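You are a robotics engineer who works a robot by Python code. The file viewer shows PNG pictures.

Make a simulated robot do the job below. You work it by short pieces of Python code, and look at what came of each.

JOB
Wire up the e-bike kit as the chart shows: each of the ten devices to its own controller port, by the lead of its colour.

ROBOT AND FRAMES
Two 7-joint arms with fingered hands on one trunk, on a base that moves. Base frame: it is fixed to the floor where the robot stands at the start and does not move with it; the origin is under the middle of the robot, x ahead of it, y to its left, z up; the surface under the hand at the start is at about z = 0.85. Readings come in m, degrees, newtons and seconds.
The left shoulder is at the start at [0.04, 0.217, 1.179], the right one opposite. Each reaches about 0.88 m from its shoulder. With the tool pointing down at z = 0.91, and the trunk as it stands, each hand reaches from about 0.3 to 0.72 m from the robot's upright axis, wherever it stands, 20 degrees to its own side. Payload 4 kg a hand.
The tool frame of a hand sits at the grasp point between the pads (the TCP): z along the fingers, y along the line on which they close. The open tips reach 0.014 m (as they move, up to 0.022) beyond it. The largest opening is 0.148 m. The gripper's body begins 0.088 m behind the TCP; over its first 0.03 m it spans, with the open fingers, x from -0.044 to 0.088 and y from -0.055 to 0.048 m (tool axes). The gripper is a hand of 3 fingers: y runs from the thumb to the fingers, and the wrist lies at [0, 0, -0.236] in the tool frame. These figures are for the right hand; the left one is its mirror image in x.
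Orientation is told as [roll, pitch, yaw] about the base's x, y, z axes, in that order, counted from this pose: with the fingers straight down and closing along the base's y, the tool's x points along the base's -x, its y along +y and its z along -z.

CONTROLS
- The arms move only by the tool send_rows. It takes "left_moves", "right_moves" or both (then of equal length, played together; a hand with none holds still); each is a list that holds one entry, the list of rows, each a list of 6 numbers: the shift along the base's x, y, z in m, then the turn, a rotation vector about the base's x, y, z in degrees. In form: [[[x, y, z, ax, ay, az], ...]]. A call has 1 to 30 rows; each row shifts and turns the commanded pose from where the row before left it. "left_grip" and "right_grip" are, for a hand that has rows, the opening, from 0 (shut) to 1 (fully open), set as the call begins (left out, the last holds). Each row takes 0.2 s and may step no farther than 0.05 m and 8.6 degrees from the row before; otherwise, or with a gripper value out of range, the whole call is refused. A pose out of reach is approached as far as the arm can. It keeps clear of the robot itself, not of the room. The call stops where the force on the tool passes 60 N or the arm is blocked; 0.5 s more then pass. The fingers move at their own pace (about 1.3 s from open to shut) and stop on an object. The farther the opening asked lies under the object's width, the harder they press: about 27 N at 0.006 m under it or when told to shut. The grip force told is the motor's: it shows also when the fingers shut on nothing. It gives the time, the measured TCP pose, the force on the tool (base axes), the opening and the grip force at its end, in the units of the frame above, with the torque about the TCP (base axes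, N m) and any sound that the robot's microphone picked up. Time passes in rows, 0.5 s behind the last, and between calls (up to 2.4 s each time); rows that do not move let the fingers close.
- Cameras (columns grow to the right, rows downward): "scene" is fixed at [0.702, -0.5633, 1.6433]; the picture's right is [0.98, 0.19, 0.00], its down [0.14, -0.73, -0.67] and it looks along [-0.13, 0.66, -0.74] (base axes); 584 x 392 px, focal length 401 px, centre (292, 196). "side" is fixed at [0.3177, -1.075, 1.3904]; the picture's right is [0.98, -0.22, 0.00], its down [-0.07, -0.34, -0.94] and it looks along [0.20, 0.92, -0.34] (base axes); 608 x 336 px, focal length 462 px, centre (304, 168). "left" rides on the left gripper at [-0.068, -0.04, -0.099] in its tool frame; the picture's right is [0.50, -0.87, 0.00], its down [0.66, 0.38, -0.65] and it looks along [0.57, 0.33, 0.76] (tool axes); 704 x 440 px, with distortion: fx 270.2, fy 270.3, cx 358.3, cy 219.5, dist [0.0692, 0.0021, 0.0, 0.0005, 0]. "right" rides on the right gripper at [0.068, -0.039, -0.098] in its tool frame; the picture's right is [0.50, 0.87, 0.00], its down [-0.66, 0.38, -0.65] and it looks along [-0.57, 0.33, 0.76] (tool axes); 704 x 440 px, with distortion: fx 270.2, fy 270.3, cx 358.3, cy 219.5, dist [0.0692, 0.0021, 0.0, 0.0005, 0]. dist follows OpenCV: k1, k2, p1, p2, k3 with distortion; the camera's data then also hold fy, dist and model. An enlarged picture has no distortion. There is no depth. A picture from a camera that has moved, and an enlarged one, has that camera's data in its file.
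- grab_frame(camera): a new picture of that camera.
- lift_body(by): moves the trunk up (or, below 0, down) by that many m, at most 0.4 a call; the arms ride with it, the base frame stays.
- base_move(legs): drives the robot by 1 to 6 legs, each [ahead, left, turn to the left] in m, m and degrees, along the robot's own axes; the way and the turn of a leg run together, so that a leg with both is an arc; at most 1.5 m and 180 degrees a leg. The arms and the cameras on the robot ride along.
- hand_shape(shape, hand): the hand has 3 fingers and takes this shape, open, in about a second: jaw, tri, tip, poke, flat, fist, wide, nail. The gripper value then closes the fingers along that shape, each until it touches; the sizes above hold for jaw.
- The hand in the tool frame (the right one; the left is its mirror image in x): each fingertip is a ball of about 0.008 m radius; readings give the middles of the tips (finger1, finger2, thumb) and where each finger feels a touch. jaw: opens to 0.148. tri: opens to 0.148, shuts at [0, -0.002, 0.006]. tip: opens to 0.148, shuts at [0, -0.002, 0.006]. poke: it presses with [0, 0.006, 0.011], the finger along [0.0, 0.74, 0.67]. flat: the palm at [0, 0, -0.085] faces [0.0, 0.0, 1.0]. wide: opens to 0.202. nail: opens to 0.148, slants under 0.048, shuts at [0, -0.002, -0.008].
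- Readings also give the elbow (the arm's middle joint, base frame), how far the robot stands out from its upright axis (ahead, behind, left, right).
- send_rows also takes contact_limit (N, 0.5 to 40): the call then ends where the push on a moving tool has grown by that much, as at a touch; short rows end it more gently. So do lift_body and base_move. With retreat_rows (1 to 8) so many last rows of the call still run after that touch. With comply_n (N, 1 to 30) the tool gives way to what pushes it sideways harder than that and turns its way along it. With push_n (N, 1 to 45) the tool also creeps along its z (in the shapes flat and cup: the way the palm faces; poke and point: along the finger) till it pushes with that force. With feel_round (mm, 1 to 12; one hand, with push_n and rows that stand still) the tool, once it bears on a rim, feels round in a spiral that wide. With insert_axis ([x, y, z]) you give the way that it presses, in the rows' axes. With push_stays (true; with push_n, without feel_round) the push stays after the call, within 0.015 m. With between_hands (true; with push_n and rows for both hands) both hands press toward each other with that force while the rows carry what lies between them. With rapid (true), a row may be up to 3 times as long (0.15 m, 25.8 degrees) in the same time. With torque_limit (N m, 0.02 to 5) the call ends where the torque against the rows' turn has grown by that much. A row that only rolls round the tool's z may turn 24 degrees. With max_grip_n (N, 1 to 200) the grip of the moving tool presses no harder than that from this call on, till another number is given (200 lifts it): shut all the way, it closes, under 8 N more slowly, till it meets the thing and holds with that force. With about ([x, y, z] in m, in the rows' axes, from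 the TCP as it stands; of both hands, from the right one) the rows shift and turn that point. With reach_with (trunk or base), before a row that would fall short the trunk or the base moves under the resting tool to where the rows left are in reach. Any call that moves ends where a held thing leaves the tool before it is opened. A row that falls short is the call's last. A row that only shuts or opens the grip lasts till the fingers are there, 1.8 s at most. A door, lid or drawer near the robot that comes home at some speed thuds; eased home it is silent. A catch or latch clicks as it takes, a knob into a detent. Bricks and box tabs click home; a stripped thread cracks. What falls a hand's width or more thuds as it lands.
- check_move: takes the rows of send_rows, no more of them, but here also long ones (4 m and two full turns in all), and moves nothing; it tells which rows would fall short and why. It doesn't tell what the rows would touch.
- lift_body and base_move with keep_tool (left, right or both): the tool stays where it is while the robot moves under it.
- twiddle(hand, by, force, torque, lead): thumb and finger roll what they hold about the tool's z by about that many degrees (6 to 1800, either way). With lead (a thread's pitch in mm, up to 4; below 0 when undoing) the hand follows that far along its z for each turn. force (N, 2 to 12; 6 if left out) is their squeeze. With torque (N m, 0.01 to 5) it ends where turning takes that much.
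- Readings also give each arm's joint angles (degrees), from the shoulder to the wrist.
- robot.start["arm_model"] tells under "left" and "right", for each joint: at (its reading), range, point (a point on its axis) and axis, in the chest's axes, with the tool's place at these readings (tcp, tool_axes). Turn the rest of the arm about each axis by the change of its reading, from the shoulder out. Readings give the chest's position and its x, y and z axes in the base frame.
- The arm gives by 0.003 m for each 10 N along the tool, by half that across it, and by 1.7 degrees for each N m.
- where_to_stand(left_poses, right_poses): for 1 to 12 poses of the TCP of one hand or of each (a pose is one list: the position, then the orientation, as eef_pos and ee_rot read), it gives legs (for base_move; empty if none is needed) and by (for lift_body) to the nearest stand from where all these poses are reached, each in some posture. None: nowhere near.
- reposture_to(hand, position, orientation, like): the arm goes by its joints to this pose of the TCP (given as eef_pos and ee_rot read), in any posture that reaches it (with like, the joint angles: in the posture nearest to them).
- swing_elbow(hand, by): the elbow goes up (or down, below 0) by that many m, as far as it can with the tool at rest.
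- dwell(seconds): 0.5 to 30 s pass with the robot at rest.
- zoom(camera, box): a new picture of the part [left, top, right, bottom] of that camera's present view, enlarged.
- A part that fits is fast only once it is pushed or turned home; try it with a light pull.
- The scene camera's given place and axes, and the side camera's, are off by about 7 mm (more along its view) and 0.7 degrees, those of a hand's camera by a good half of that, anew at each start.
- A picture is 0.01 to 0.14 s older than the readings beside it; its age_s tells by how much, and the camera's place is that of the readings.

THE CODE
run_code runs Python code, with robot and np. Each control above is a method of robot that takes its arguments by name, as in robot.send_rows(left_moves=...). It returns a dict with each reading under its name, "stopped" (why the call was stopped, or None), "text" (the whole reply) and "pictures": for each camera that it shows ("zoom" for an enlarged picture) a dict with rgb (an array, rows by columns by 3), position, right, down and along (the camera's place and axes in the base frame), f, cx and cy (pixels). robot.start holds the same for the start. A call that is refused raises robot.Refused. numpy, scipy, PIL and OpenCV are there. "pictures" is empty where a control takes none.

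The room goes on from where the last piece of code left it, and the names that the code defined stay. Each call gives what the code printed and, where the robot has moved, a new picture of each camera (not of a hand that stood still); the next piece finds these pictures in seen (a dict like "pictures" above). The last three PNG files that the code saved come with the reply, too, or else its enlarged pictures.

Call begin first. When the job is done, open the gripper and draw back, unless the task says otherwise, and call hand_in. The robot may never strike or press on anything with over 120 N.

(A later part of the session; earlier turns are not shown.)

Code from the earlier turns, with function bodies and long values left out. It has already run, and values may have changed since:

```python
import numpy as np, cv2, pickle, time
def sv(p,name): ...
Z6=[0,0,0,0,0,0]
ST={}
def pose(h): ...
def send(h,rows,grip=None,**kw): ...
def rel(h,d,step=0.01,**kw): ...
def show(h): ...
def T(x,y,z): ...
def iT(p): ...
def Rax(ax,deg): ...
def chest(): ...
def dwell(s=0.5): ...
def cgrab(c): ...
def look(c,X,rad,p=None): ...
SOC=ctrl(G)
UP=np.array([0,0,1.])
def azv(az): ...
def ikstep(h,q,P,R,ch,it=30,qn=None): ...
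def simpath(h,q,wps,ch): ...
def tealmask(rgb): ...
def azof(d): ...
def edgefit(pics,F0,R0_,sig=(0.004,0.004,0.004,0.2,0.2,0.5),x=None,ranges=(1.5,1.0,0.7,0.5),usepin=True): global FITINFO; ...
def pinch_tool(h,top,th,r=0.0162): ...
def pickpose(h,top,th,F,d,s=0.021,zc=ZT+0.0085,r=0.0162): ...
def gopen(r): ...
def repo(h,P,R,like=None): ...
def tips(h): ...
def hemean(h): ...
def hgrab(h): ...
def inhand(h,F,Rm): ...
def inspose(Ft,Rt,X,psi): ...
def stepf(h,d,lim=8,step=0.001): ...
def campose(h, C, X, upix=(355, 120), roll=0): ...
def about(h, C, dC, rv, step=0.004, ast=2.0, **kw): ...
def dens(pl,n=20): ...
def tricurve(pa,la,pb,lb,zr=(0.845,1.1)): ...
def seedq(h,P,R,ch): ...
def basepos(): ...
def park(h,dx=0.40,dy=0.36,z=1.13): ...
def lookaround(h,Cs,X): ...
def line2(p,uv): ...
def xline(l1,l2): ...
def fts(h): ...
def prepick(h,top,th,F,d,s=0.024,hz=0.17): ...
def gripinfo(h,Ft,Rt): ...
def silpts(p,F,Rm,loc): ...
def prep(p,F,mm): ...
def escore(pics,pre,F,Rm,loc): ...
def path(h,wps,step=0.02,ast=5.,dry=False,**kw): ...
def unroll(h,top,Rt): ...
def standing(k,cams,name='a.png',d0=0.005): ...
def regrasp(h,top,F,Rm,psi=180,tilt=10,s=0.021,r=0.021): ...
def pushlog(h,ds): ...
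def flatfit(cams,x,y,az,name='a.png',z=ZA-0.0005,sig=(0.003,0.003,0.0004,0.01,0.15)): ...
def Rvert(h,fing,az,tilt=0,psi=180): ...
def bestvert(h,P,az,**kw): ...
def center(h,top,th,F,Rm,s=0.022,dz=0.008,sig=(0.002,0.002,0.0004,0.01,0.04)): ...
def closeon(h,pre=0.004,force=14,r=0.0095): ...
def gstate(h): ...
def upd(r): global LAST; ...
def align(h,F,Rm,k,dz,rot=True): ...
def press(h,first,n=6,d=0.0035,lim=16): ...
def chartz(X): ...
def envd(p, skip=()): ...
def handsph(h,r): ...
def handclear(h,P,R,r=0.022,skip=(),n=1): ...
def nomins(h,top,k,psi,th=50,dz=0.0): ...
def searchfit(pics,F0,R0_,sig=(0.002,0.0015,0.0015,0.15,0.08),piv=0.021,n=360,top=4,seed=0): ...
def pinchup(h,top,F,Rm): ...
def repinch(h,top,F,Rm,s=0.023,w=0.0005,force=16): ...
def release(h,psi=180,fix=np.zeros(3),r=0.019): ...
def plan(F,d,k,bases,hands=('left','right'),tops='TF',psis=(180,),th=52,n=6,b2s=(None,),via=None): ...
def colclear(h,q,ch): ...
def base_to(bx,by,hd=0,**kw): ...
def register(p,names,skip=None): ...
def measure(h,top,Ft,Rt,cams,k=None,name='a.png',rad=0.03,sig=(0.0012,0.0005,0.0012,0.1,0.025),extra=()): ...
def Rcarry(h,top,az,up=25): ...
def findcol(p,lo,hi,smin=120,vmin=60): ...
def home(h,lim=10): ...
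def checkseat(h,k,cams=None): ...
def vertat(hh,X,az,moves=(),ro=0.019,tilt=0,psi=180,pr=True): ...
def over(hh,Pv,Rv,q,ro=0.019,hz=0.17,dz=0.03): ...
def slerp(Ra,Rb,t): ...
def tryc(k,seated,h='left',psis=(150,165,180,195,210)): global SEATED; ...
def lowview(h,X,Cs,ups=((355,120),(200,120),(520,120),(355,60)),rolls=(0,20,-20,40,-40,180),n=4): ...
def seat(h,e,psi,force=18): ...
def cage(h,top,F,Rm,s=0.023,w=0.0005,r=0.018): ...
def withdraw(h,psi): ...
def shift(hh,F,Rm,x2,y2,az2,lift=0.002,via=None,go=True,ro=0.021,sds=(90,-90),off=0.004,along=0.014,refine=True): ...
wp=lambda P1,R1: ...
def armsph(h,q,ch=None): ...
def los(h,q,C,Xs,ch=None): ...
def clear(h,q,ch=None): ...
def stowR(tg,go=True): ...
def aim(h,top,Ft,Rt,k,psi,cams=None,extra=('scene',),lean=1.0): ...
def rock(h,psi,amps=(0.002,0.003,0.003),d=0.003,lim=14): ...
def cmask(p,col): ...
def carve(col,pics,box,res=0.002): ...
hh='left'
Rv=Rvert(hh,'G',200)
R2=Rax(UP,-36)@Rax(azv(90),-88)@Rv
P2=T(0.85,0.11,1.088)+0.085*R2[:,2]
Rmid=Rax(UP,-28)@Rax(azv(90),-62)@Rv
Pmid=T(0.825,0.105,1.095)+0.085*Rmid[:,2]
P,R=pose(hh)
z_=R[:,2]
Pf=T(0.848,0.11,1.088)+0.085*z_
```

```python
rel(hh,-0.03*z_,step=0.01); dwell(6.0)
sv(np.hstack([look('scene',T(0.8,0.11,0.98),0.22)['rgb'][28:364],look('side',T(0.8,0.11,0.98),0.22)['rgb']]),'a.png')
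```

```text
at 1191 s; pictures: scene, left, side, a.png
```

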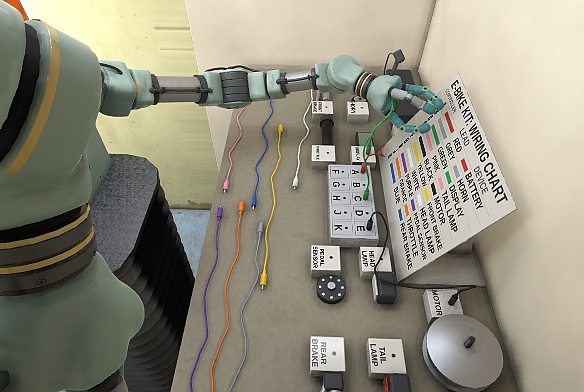

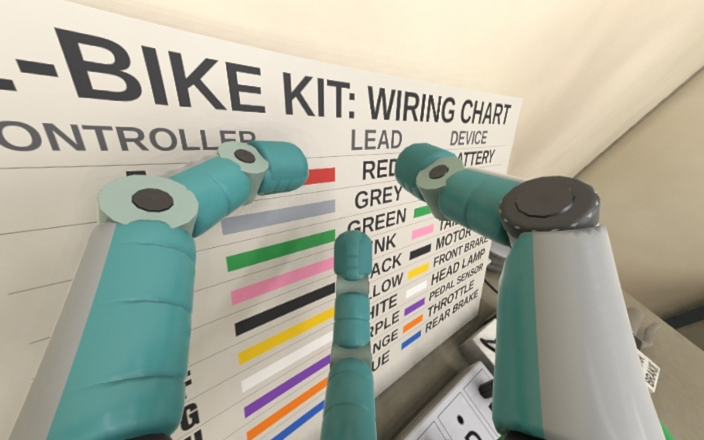

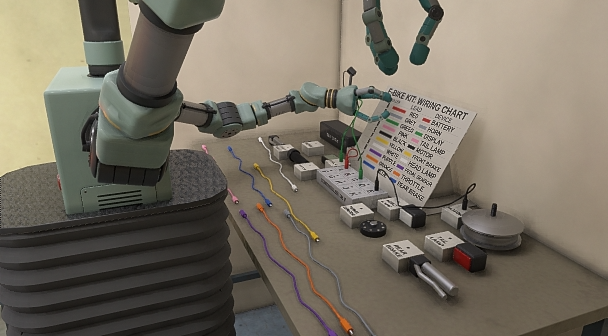

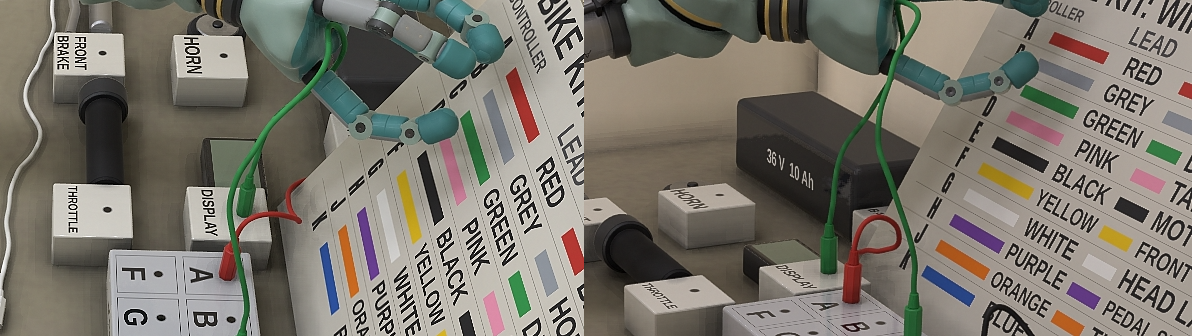

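```python
c=[]; q0=np.array(ST[hh+'_joint angles'])
for pit in (70,80,90):
  for yaw in (-15,-25,-35):
    for px in (0.835,0.845,0.855):
      for pz in (1.07,1.085,1.1):
        R2=Rax(UP,yaw)@Rax(azv(90),-pit)@Rv; P2=T(px,0.015,pz)+0.085*R2[:,2]
        hc=handclear(hh,P2,R2,0.03)
        if hc[0]<0.008: continue
        o,w,mm,_=simpath(hh,q0,[(P2,R2)],chest())
        if w>0.002 or mm<4 or o[-1][5]<15: continue
        c.append((px-0.3*pz+yaw*0.0005,pit,yaw,px,pz,hc,mm,o[-1],P2,R2))
c.sort(key=lambda t:-t[0])
for t in c[:3]: print(*t[1:8])
P2,R2=c[0][8:]
assert path(hh,[(P2,R2)],step=0.006,ast=3,contact_limit=2.5); dwell(4.0)
a1=np.hstack([look('scene',T(0.8,0.07,0.98),0.22)['rgb'][28:364],look('side',T(0.8,0.07,0.98),0.22)['rgb']])
rel(hh,-0.03*R2[:,2],step=0.01); dwell(5.0)
sv(np.vstack([a1,np.hstack([look('scene',T(0.8,0.07,0.98),0.22)['rgb'][28:364],look('side',T(0.8,0.07,0.98),0.22)['rgb']])]),'a.png')
```

```text
90 -25 0.845 1.1 (0.0102, 'f1tip', 'chart') 39 [  65.   29.  -50.   65. -125.   15.  -44.]
70 -15 0.835 1.1 (0.008, 'f2tip', 'chart') 13 [  76.   32.  -68.   71. -151.   42.  -15.]
90 -35 0.845 1.1 (0.0151, 'f2tip', 'chart') 49 [ 64.  26. -43.  58. -83.  26. -97.]
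sim [  65.   29.  -50.   65. -125.   15.  -44.] 0.0 39 (0.077, 'cableA')
at 1207 s; pictures: scene, left, side, a.png
```

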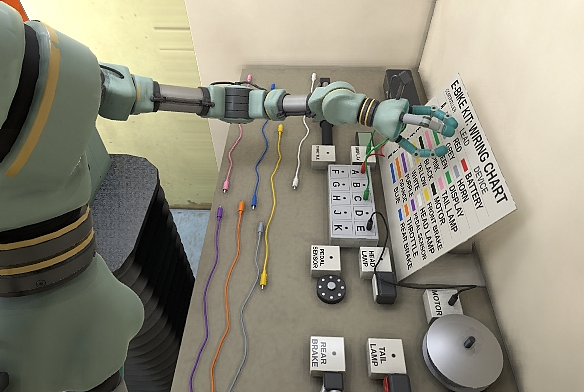

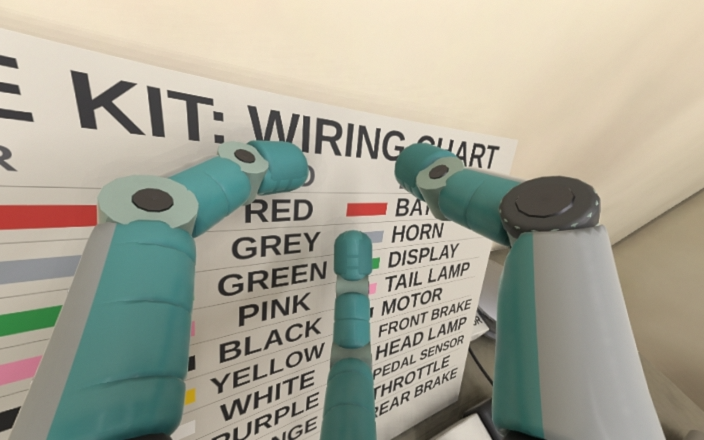

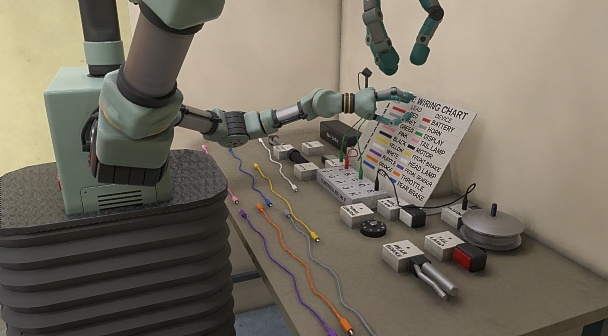

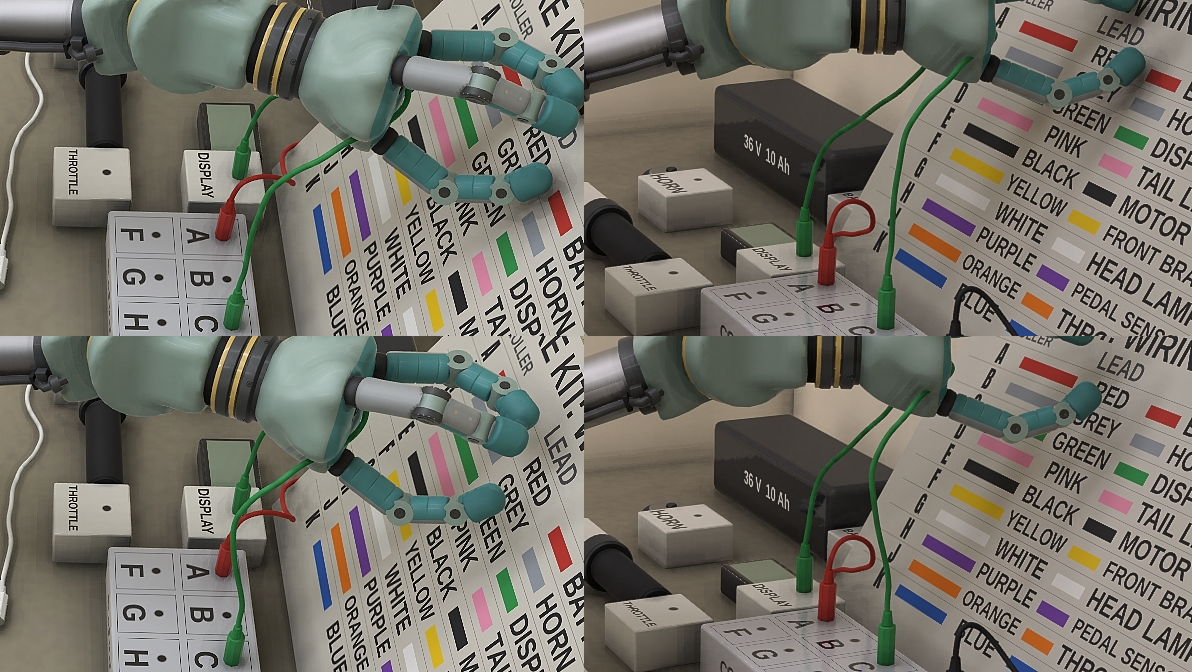

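```python
P,R=pose(hh)
assert path(hh,[(P+T(-0.02,-0.05,0.05),Rax(UP,-10)@R),(P+T(-0.06,-0.06,0.13),Rax(UP,-15)@R)],step=0.01,contact_limit=2.5); dwell(6.0)
def both(X,rad=0.22): return np.hstack([look('scene',X,rad)['rgb'][28:364],look('side',X,rad)['rgb']])
sv(both(T(0.75,0.1,0.97)),'a.png')
```

```text
sim [  74.   37.  -50.   83. -112.   32.  -52.] 0.0001 39 (0.116, 'table')
STOPPED: stopped in row 8 (left hand): the force on the tool changed by as much as was asked; the commanded pose now lies on the row's line, as far along as the tool got
Traceback (most recent call last):
  File "code163", line 2, in <module>
    assert path(hh,[(P+T(-0.02,-0.05,0.05),Rax(UP,-10)@R),(P+T(-0.06,-0.06,0.13),Rax(UP,-15)@R)],step=0.01,contact_limit=2.5); dwell(6.0)
           ~~~~^^^^^^^^^^^^^^^^^^^^^^^^^^^^^^^^^^^^^^^^^^^^^^^^^^^^^^^^^^^^^^^^^^^^^^^^^^^^^^^^^^^^^^^^^^^^^^^^^^^^^^^^^^^^^^
AssertionError
at 1210 s; pictures: scene, left, side
```

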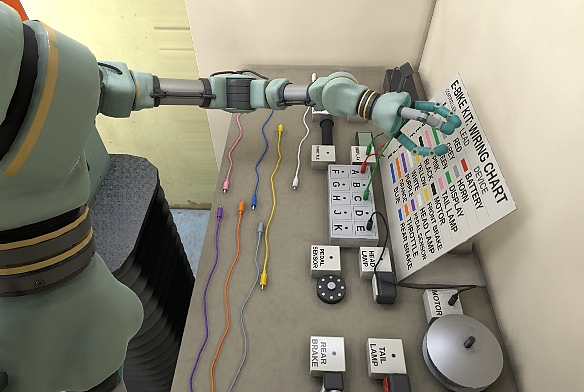

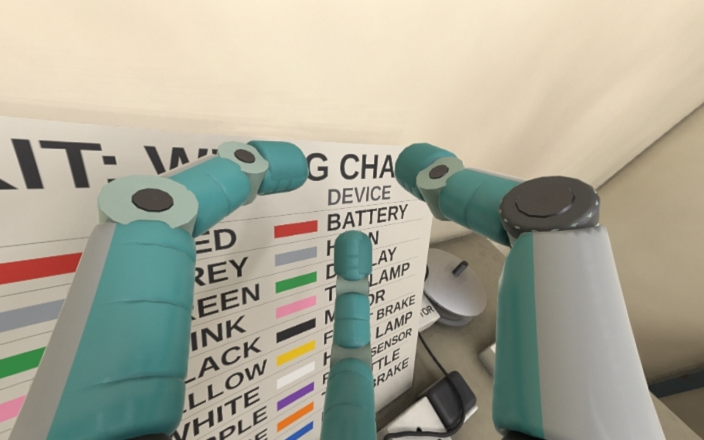

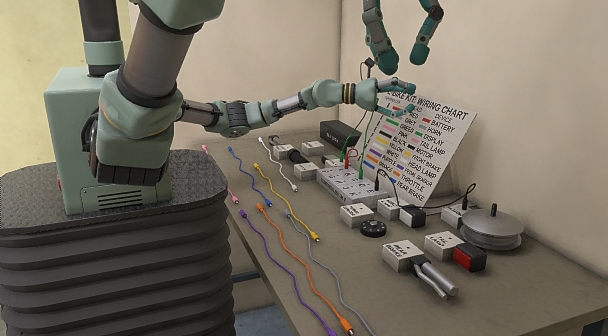

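```python
def both(X,rad=0.22): return np.hstack([look('scene',X,rad)['rgb'][28:364],look('side',X,rad)['rgb']])
print(dwell(1.0)[hh+'_mean force'],iT(pose(hh)[0]))
sv(np.vstack([both(T(0.79,0.05,1.0),0.24),both(T(0.81,0.03,1.08),0.1)]),'a.png')
```

```text
[-0.13, 0.68, -0.94] [ 0.8841 -0.0411  1.1332]
at 1211 s; pictures: scene, side, a.png
```

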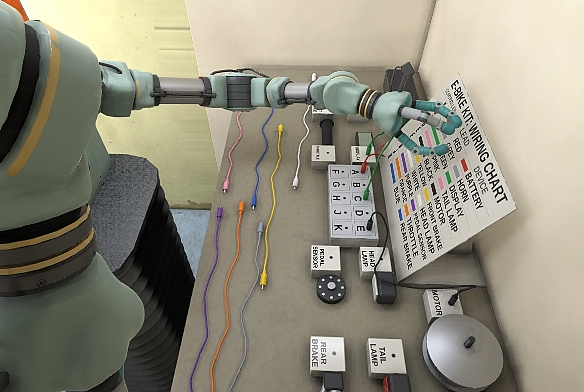

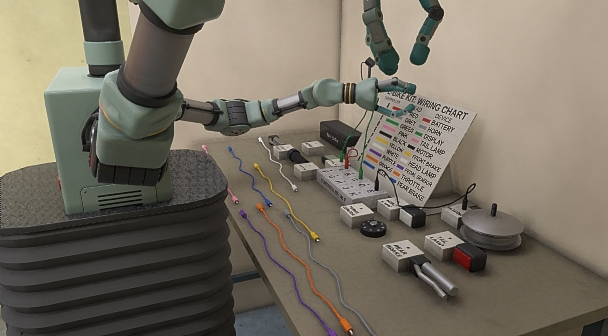

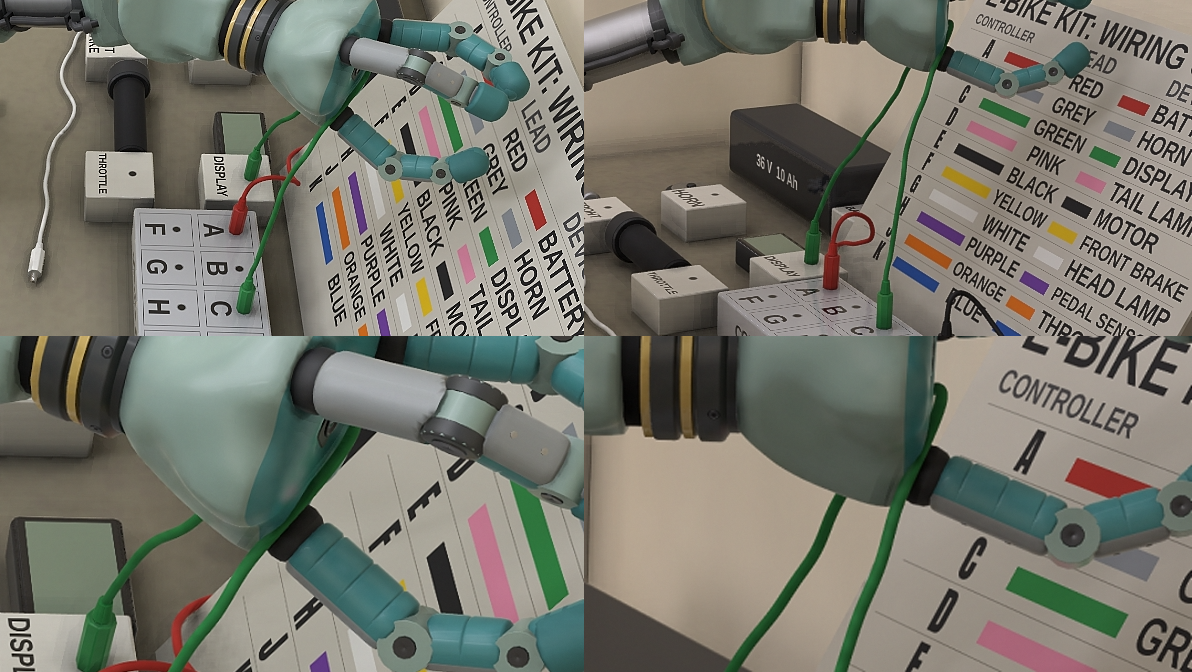

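```python
R2=Rax(UP,-25)@Rax(azv(90),-75)@Rv; Pa=T(0.805,0.08,1.08)+0.085*R2[:,2]
R3=Rax(azv(90),-40)@Rv; Pb=T(0.745,0.10,1.085)+0.085*R3[:,2]
R4=Rax(azv(90),-10)@Rv; Pc_=T(0.69,0.11,1.07)+0.085*R4[:,2]
for a_,b_ in ((Pa,R2),(Pb,R3),(Pc_,R4)): print(iT(a_),handclear(hh,a_,b_,0.03))
assert path(hh,[(Pa,R2)],step=0.008,ast=3); 
assert path(hh,[(Pb,R3),(Pc_,R4)],step=0.006,ast=2.5,contact_limit=2.5); print(dwell(3.0)[hh+'_mean force'])
sv(both(T(0.75,0.1,0.98)),'a.png')
```

```text
[0.8794 0.0453 1.058 ] (0.0266, 'f2tip', 'chart')
[0.7996 0.1    1.0199] (0.0629, 'f1tip', 'plugA')
[0.7048 0.11   0.9863] (0.0552, 'Ttip', 'plugA')
sim [  64.   40.  -50.   75. -124.   34.  -49.] 0.0002 40 (0.111, 'table')
sim [  90.   44.  -82.   80. -132.  109.  -39.] 0.0001 15 (0.184, 'table')
[-0.02, 0.06, -0.01]
at 1227 s; pictures: scene, left, side, a.png
```

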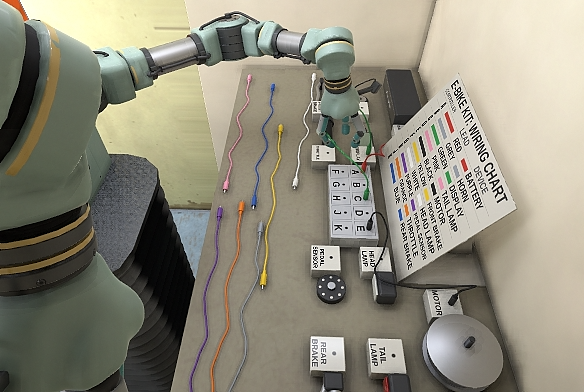

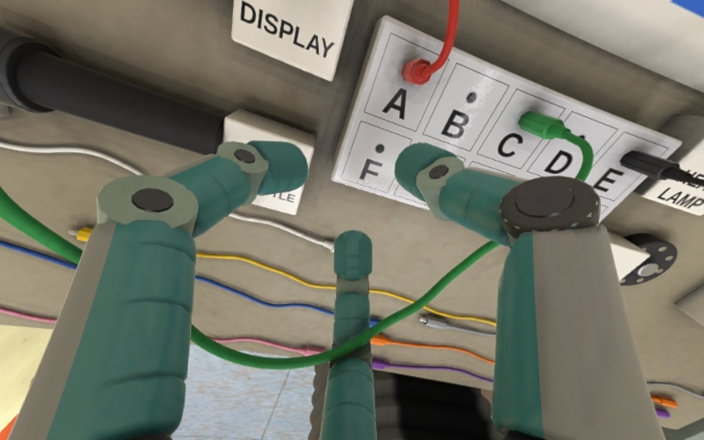

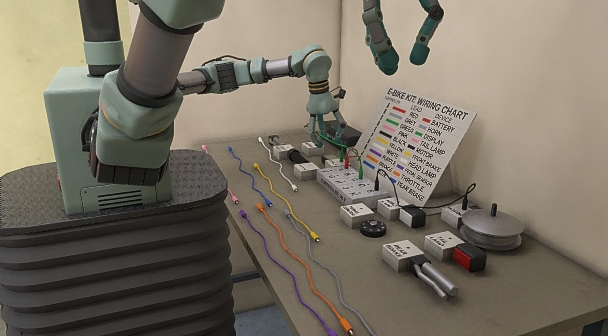

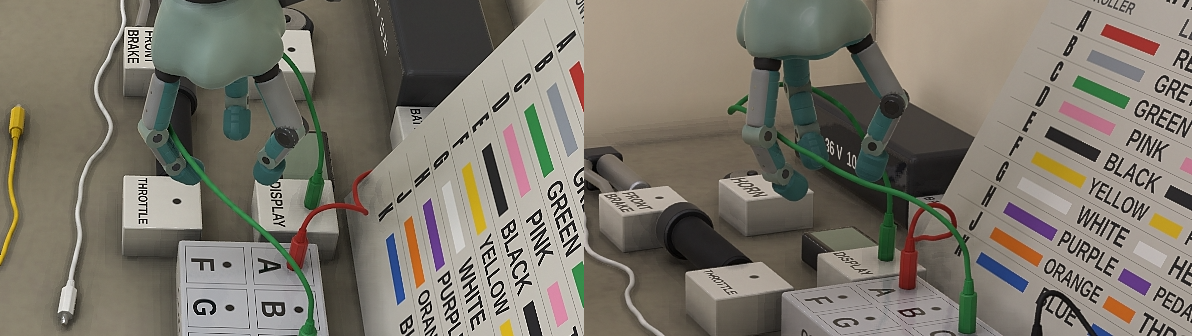

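```python
P,R=pose(hh)
send(hh,[[float(v) for v in T(-0.004,0,0)]+[0,0,0]]*6,grip=gopen(0.06)); dwell(4.0)
sv(both(T(0.75,0.1,0.98)),'a.png')
```

```text
at 1234 s; pictures: scene, left, side, a.png
```

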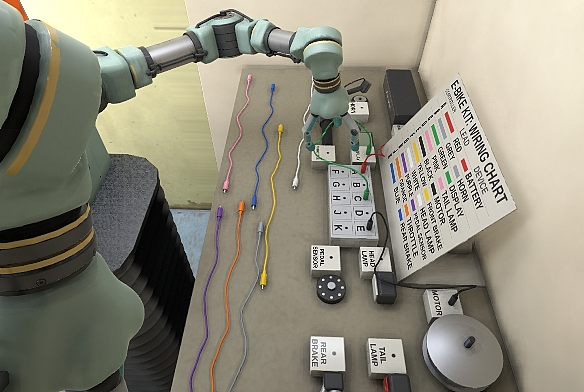

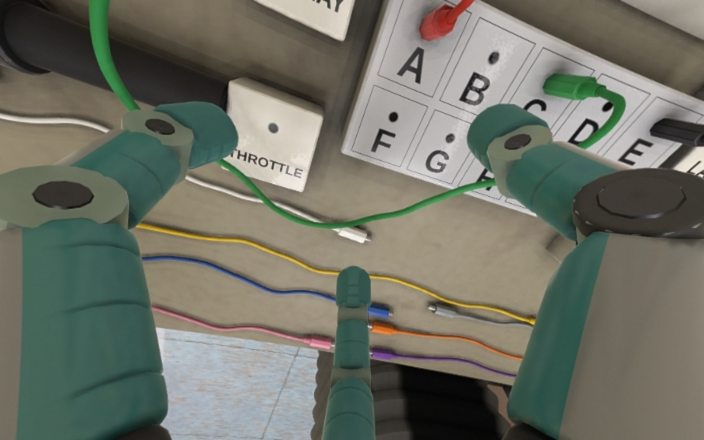

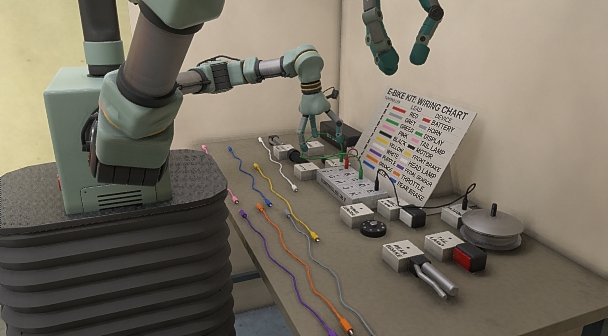

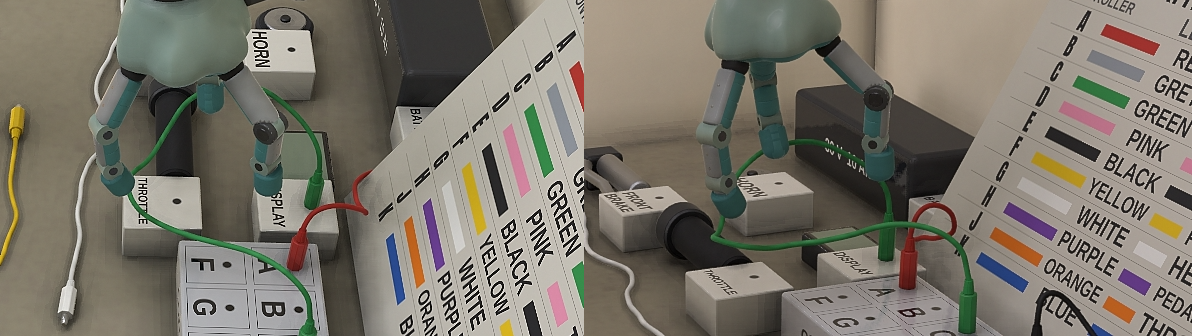

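```python
rel(hh,[0,0,0.07],step=0.012); checkseat(hh,'DISP',['scene','side']); checkseat(hh,'C',['scene','side'])
base_to(0.10,-0.09,-15)
X=SOC['DISP']
for fing in 'TFG':
  for az in (-60,-30,0):
    Rv=Rvert(hh,fing,az+35); Pv=X+0.026*UP; q=seedq(hh,Pv,Rv,chest())
    if q is None: print(fing,az,'none'); continue
    o,w,mm,_=simpath(hh,q,[(Pv,Rax(UP,-75)@Rv)],chest())
    hc=min(handclear(hh,Pv,Rax(UP,-a)@Rv,0.018,skip=('plugDISP','DISP')) for a in (0,25,50,75))
    print(fing,az,q.round(0),o[-1],w,mm,hc,clear(hh,q))
```

```text
DISP face-hole mm [0.3 0.2 0.5] d [-0.024  0.036 -0.999] 170 [89, 108]
C face-hole mm [ 0.1  0.2 -0.1] d [ 0.021  0.032 -0.999] 196 [92, 113]
base [  0.1001  -0.0908 -14.8   ]
T -60 [  85.   44.  -86.   56. -127.  107.  -33.] [  90.   44.  -96.   56. -118.  102. -105.] 0.0002 38 (0.0165, 'cam', 'chart') (0.113, 'chart')
T -30 [  83.   44.  -82.   56. -131.  110.   -4.] [  88.   44.  -94.   56. -121.  103.  -76.] 0.0002 34 (0.0166, 'cam', 'chart') (0.113, 'chart')
T 0 [  92.   44. -102.   56. -113.   98.   31.] [  94.   43. -107.   56. -108.   96.  -43.] 0.0001 40 (0.0199, 'cam', 'chart') (0.113, 'chart')
F -60 [  94.   44. -106.   56. -109.   96. -148.] [ 100.   42. -121.   56.  -96.   88. -171.] 0.263 1 (0.023, 'f2l2', 'plugA') (0.113, 'chart')
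F -30 [  90.   44.  -96.   56. -118.  102. -120.] [  99.   42. -118.   56.  -98.   90. -171.] 0.1081 1 (0.024, 'Tl2', 'plugA') (0.113, 'chart')
F 0 [  88.   44.  -93.   56. -121.  103.  -91.] [  92.   44. -102.   56. -113.   99. -164.] 0.0002 8 (0.0228, 'cam', 'chart') (0.113, 'chart')
G -60 [  85.   44.  -85.   56. -128.  108.   87.] [  89.   44.  -96.   56. -119.  102.   15.] 0.0002 37 (0.023, 'f1l2', 'plugA') (0.113, 'chart')
G -30 [  83.   44.  -80.   56. -133.  110.  115.] [  88.   44.  -93.   56. -121.  104.   44.] 0.0002 33 (0.024, 'f2l2', 'plugA') (0.113, 'chart')
G 0 [  87.   44.  -90.   56. -124.  105.  148.] [  90.   44.  -99.   56. -116.  100.   75.] 0.0001 33 (0.023, 'f2l2', 'plugA') (0.113, 'chart')
at 1238 s; pictures: scene, right, left, side, a.png
```

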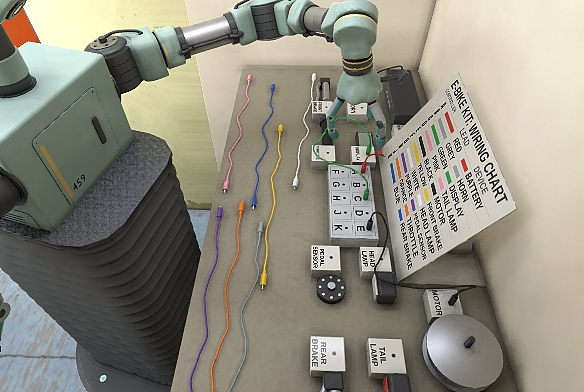

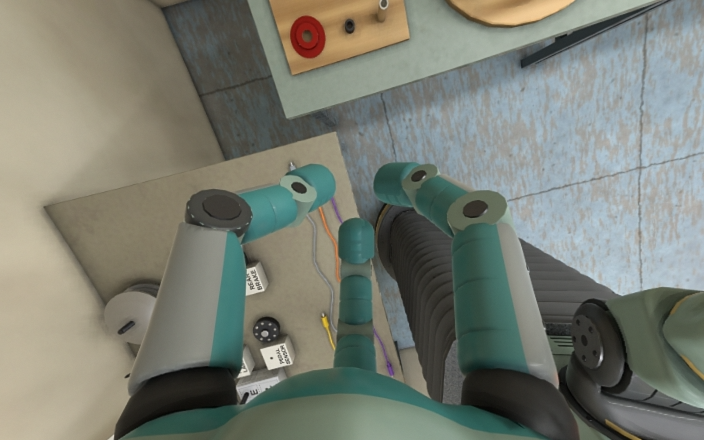

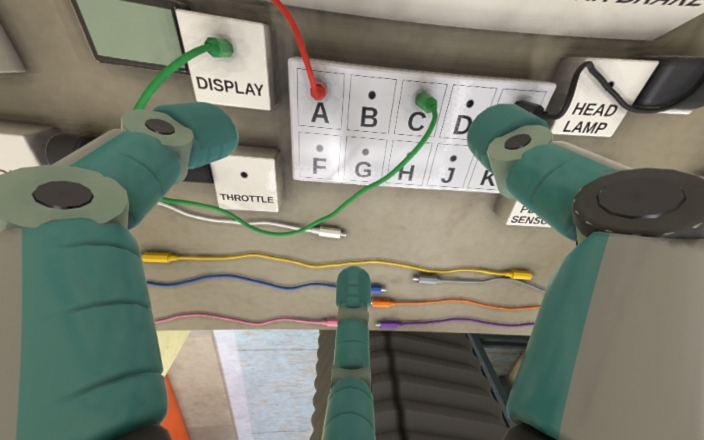

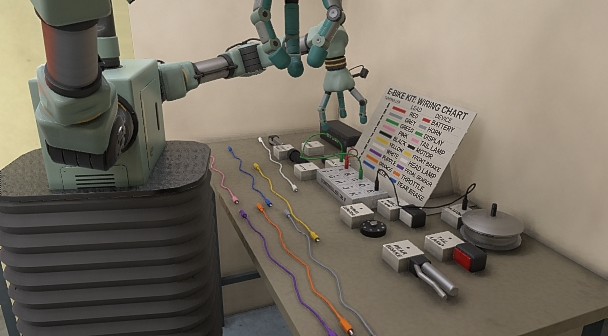

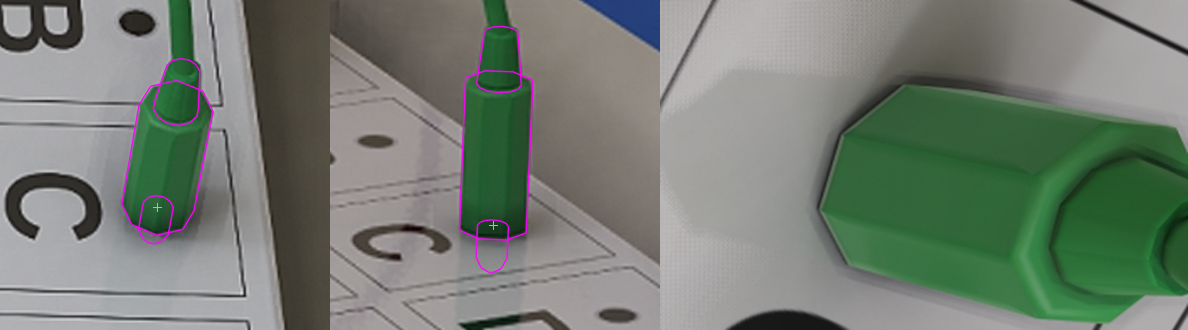

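```python
pl=cgrab('left'); pa=look('scene',X+0.03*UP,0.16); pb=look('side',X+0.03*UP,0.16); Xt=iT(X)
for col in ('red','green'):
    G=carve(col,[pl,pa,pb],[(0.68,0.88),(0.07,0.27),(0.88,1.0)],res=0.0016)
    from scipy.cluster.vq import kmeans2
    cen,lab=kmeans2(G,12,minit='++',seed=1)
    for c_ in cen[np.argsort(cen[:,1])]:
        d=c_-Xt; print(col,c_.round(3),'r',round(np.hypot(*d[:2]),3),'az',round(np.degrees(np.arctan2(d[1],d[0]))))
```

```text
red [0.769 0.087 0.947] r 0.078 az -100
red [0.764 0.088 0.93 ] r 0.079 az -104
red [0.761 0.088 0.895] r 0.079 az -106
red [0.763 0.089 0.921] r 0.078 az -104
red [0.763 0.089 0.913] r 0.078 az -105
red [0.762 0.089 0.903] r 0.078 az -105
red [0.767 0.093 0.907] r 0.072 az -103
red [0.783 0.094 0.949] r 0.07 az -89
red [0.766 0.095 0.893] r 0.071 az -103
red [0.795 0.099 0.945] r 0.066 az -79
red [0.805 0.106 0.937] r 0.063 az -69
red [0.811 0.112 0.93 ] r 0.059 az -61
green [0.782 0.161 0.933] r 0.004 az -100
green [0.782 0.161 0.922] r 0.003 az -90
green [0.783 0.161 0.913] r 0.003 az -82
green [0.782 0.167 0.896] r 0.003 az 90
green [0.783 0.167 0.904] r 0.003 az 80
green [0.783 0.167 0.912] r 0.003 az 75
green [0.778 0.168 0.947] r 0.006 az 144
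green [0.782 0.17  0.888] r 0.006 az 90
green [0.784 0.173 0.896] r 0.009 az 81
green [0.784 0.176 0.884] r 0.011 az 80
green [0.768 0.177 0.958] r 0.019 az 138
green [0.756 0.187 0.967] r 0.035 az 139
at 1238 s; pictures: 1866_zoom.png, 1868_zoom.png
```

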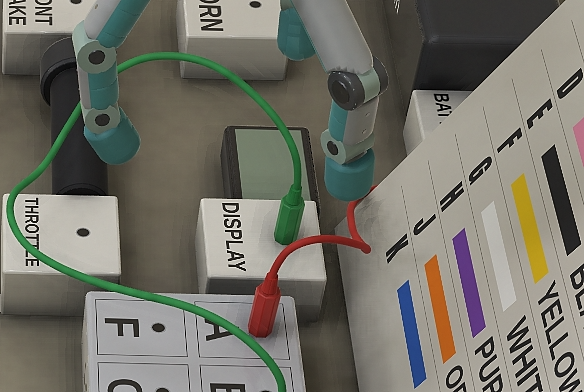

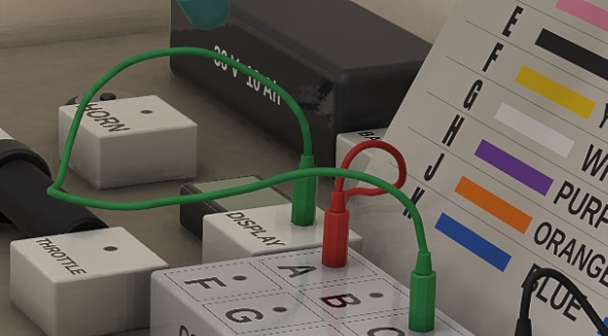

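```python
hh='left'; Rv=Rvert(hh,'G',-41); Pv=X+0.026*UP; q=seedq(hh,Pv,Rv,chest())
send(hh,[Z6],grip=gopen(0.02))
q2,e_=ikstep(hh,q,Pv+0.13*UP,Rv,chest()); repo(hh,Pv+0.13*UP,Rv,q2)
assert path(hh,[(Pv+0.03*UP,Rv)],step=0.008,contact_limit=2.5); dwell()
p,Pc,Rc=hgrab(hh); off=Pc-pose(hh)[0]; print('cam-tcp',iT(off)*1000)
tp=np.array(ST[hh+'_fingertips']).mean(0); print(tp)
Pv=Pv-off*np.array([1,1,0])
assert path(hh,[(Pv,Rv)],step=0.004,contact_limit=2.5)
def stroke(hh,a,r=0.0115,force=8):
    rr=send(hh,[Z6]*4,grip=gopen(r),max_grip_n=force); gstate(hh)
    n=int(np.ceil(abs(a)/7)); rr=send(hh,[[0,0,0,0,0,a/n]]*n+[Z6]*2); print('F',rr[hh+'_force'],'tq',rr.get(hh+'_torque'),rr.get(hh+'_touch'))
    rr=send(hh,[Z6]*3,grip=gopen(0.0185))
send(hh,[[0,0,0,0,0,7]]*5+[Z6])
a1=both(X+0.04*UP,0.17)
stroke(hh,-70); dwell(2.0)
sv(np.vstack([a1,both(X+0.04*UP,0.17)]),'a.png')
```

```text
sim [  89.   44.  -89.   56. -126.  110.   70.] 0.0001 36 (0.126, 'chart')
cam-tcp [ 0.0324 -1.5317 -0.2147]
[ 0.0004 -0.0001  0.0061]
sim [  86.   44.  -88.   56. -126.  106.   71.] 0.0 37 (0.114, 'chart')
1254.0 gf 7.9 gap 0.0135 [[-0.0097, 0.0061, 0.0052], [0.0119, 0.006, 0.0052], [-0.0003, -0.0128, 0.0043]] [[-0.0046, 0.0028, 0.0033], [0.0054, 0.0031, 0.0049], [-0.0005, -0.0068, 0.0049]]
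F [-0.8, 0.3, 0.1] tq [-0.01, 0.04, 0.05] [[-0.0051, 0.0029, 0.0038], [0.0062, 0.002, 0.0041], [-0.0003, -0.0065, 0.0047]]
at 1260 s; pictures: scene, left, side, a.png
```

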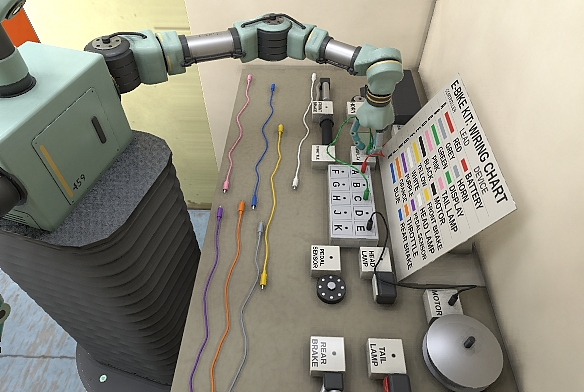

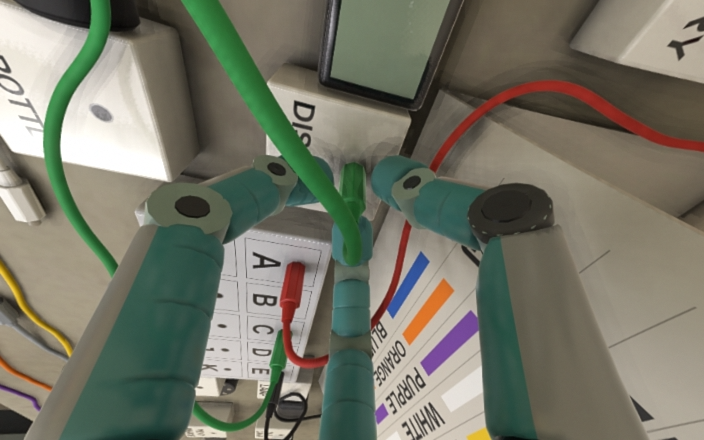

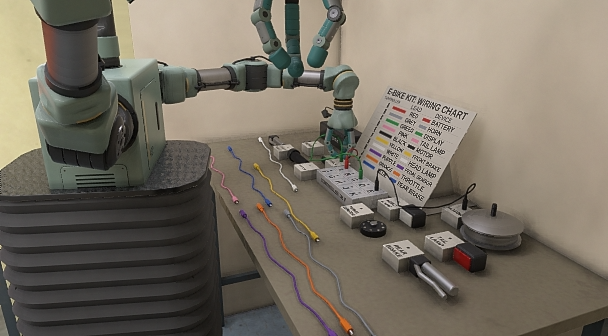

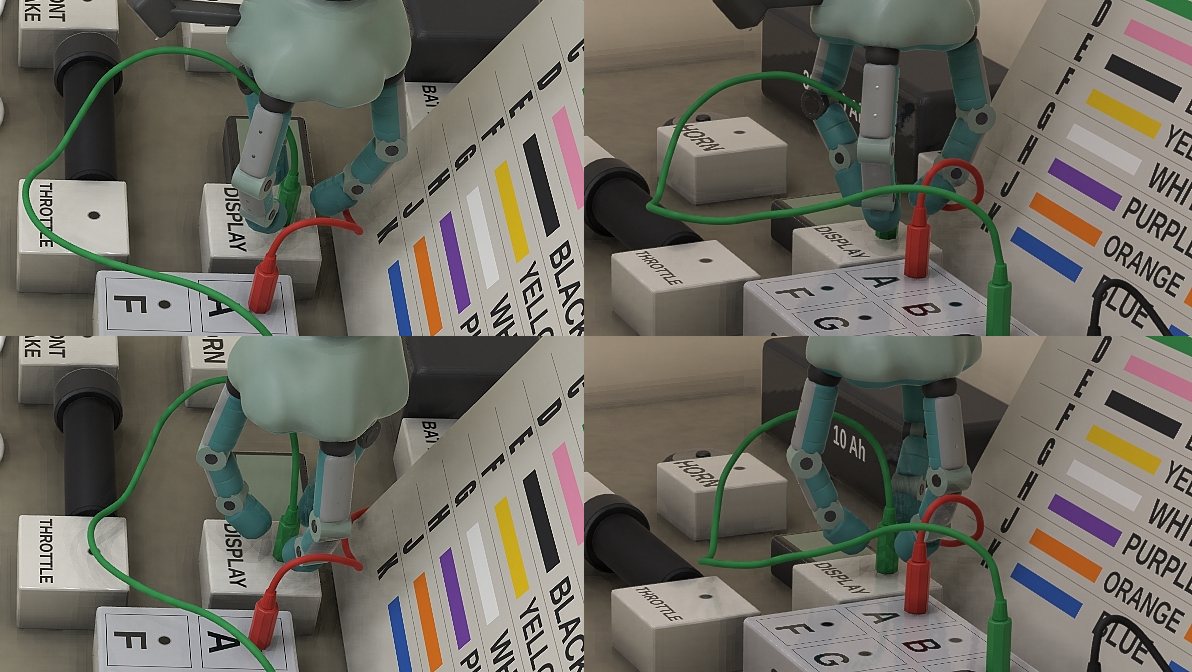

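```python
send(hh,[[0,0,0,0,0,7]]*5+[Z6]); dwell(3.0)
a1=both(X+0.04*UP,0.17); sv(a1,'a.png')
```

```text
at 1265 s; pictures: scene, left, side, a.png
```

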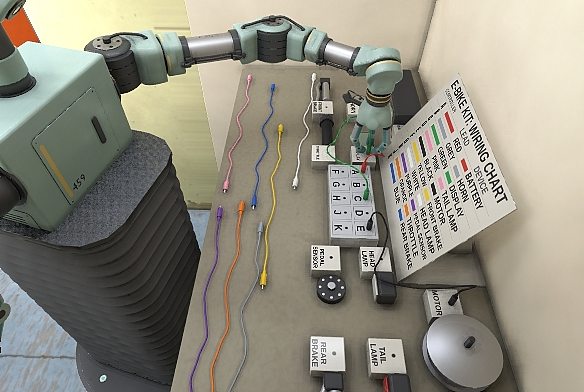

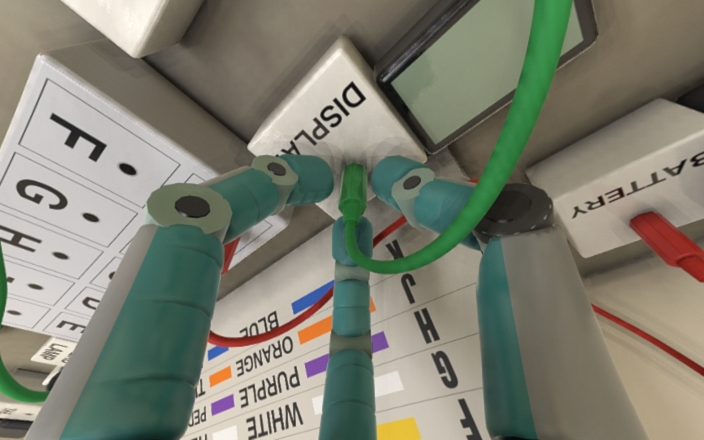

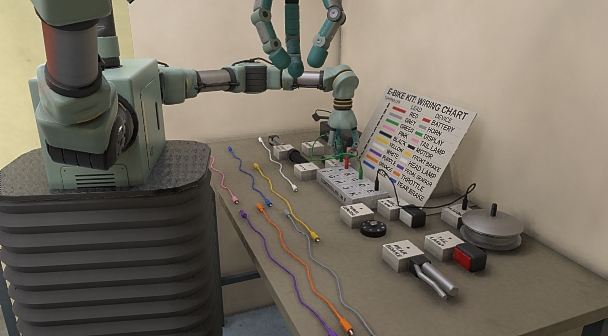

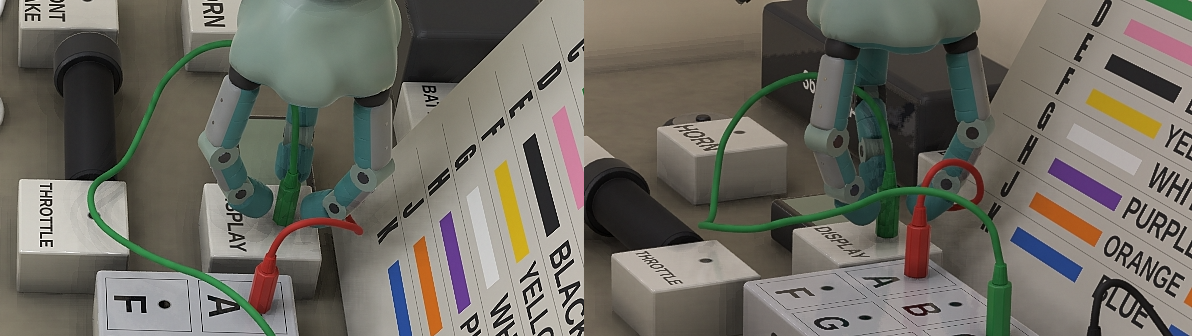

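```python
send(hh,[[0,0,0,0,0,-7]]*5+[Z6]); stroke(hh,70); dwell(1.0)
send(hh,[[0,0,0,0,0,-7]]*9+[Z6]); stroke(hh,70); dwell(2.0)
a1=both(X+T(-0.04,-0.03,0.05),0.2); sv(a1,'a.png')
```

```text
1268.0 gf 5.7 gap 0.0114 [[-0.0112, 0.0057, 0.0053], [0.0102, 0.0059, 0.0048], [0.0005, -0.0123, 0.0062]] [[-0.0062, 0.003, 0.0057], [0.0048, 0.003, 0.0053], [-0.0001, -0.0064, 0.0062]]
F [0.2, 0.1, 2.5] tq [0.01, 0.01, 0.0] [[-0.0053, 0.0027, 0.0052], [0.0059, 0.0034, 0.0049], [-0.0012, -0.0067, 0.0066]]
1276.8 gf 5.4 gap 0.0119 [[-0.0115, 0.0059, 0.005], [0.0108, 0.0052, 0.005], [0.0, -0.0123, 0.006]] [[-0.0054, 0.0037, 0.0053], [0.0054, 0.0029, 0.0052], [0.0007, -0.0051, 0.0064]]
F [-0.8, 1.9, -0.5] tq [-0.01, 0.0, -0.04] [[-0.0062, 0.0025, 0.0041], [0.0059, 0.0033, 0.0051], [0.0005, -0.0063, 0.0048]]
at 1283 s; pictures: scene, left, side, a.png
```

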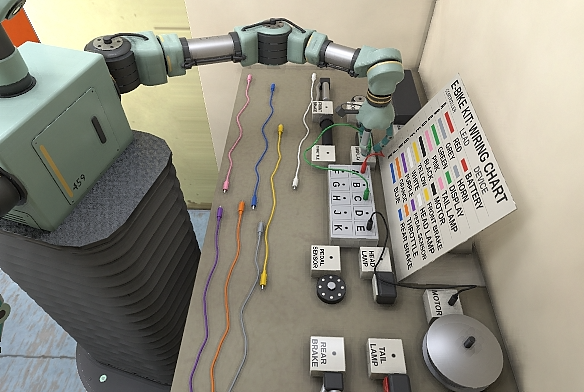

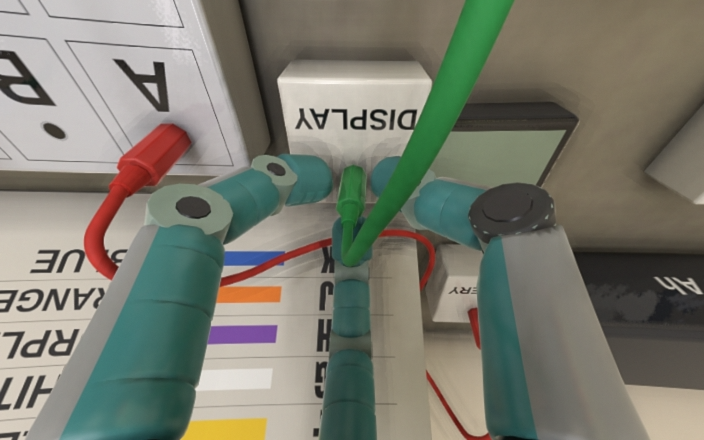

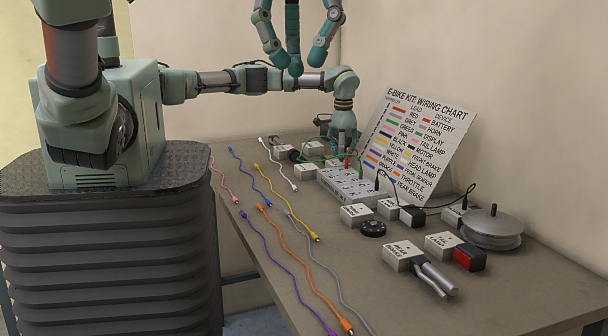

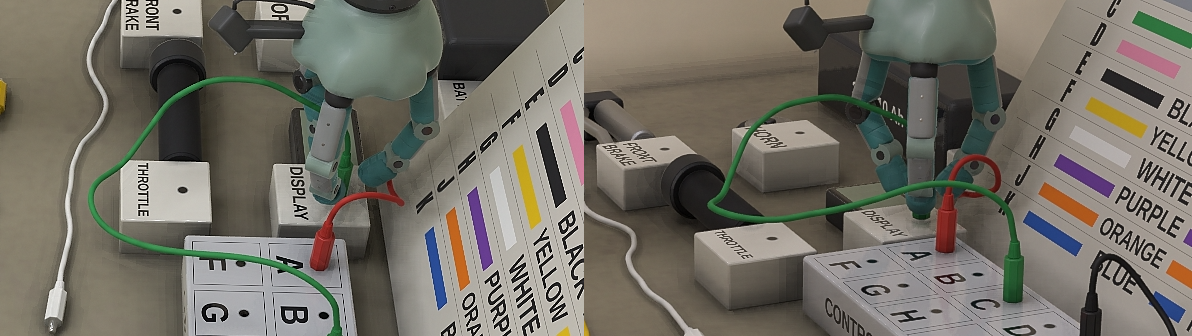

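```python
print(ST[hh+'_joint angles'])
send(hh,[[0,0,0,0,0,-7]]*5+[Z6]); stroke(hh,70); dwell(2.0)
a1=both(X+T(-0.06,-0.06,0.05),0.22)
send(hh,[[0,0,0,0,0,-7]]*7+[Z6]); stroke(hh,63); dwell(2.0); print(ST[hh+'_joint angles'],handclear(hh,*pose(hh),0.018,skip=('plugDISP','DISP')))
sv(np.vstack([a1,both(X+T(-0.06,-0.06,0.05),0.22)]),'a.png')
```

```text
[84.2, 44.7, -83.4, 57.6, -130.4, 109.5, 112.6]
1286.2 gf 7.4 gap 0.0115 [[-0.0103, 0.0053, 0.0067], [0.0097, 0.0057, 0.0044], [0.0, -0.0138, 0.0051]] [[-0.0067, 0.003, 0.0051], [0.0062, 0.0026, 0.005], [-0.0001, -0.0074, 0.0068]]
F [0.4, 0.1, 0.0] tq [0.01, 0.0, -0.01] [[-0.0064, 0.0022, 0.005], [0.0045, 0.0029, 0.0052], [0.0002, -0.0064, 0.0056]]
1296.5 gf 8.3 gap 0.0137 [[-0.0113, 0.0059, 0.0049], [0.0102, 0.0054, 0.0039], [0.0, -0.0128, 0.0047]] [[-0.0061, 0.0031, 0.0046], [0.0036, 0.0028, 0.004], [-0.0019, -0.0083, 0.0051]]
F [0.0, 1.8, 0.1] tq [0.03, 0.0, 0.0] [[-0.0059, 0.0027, 0.0034], [0.006, 0.0019, 0.005], [-0.0007, -0.0082, 0.0052]]
[81.7, 44.5, -77.6, 57.8, -135.8, 113.0, 160.0] (0.0281, 'f1tip', 'display')
at 1303 s; pictures: scene, left, side, a.png
```

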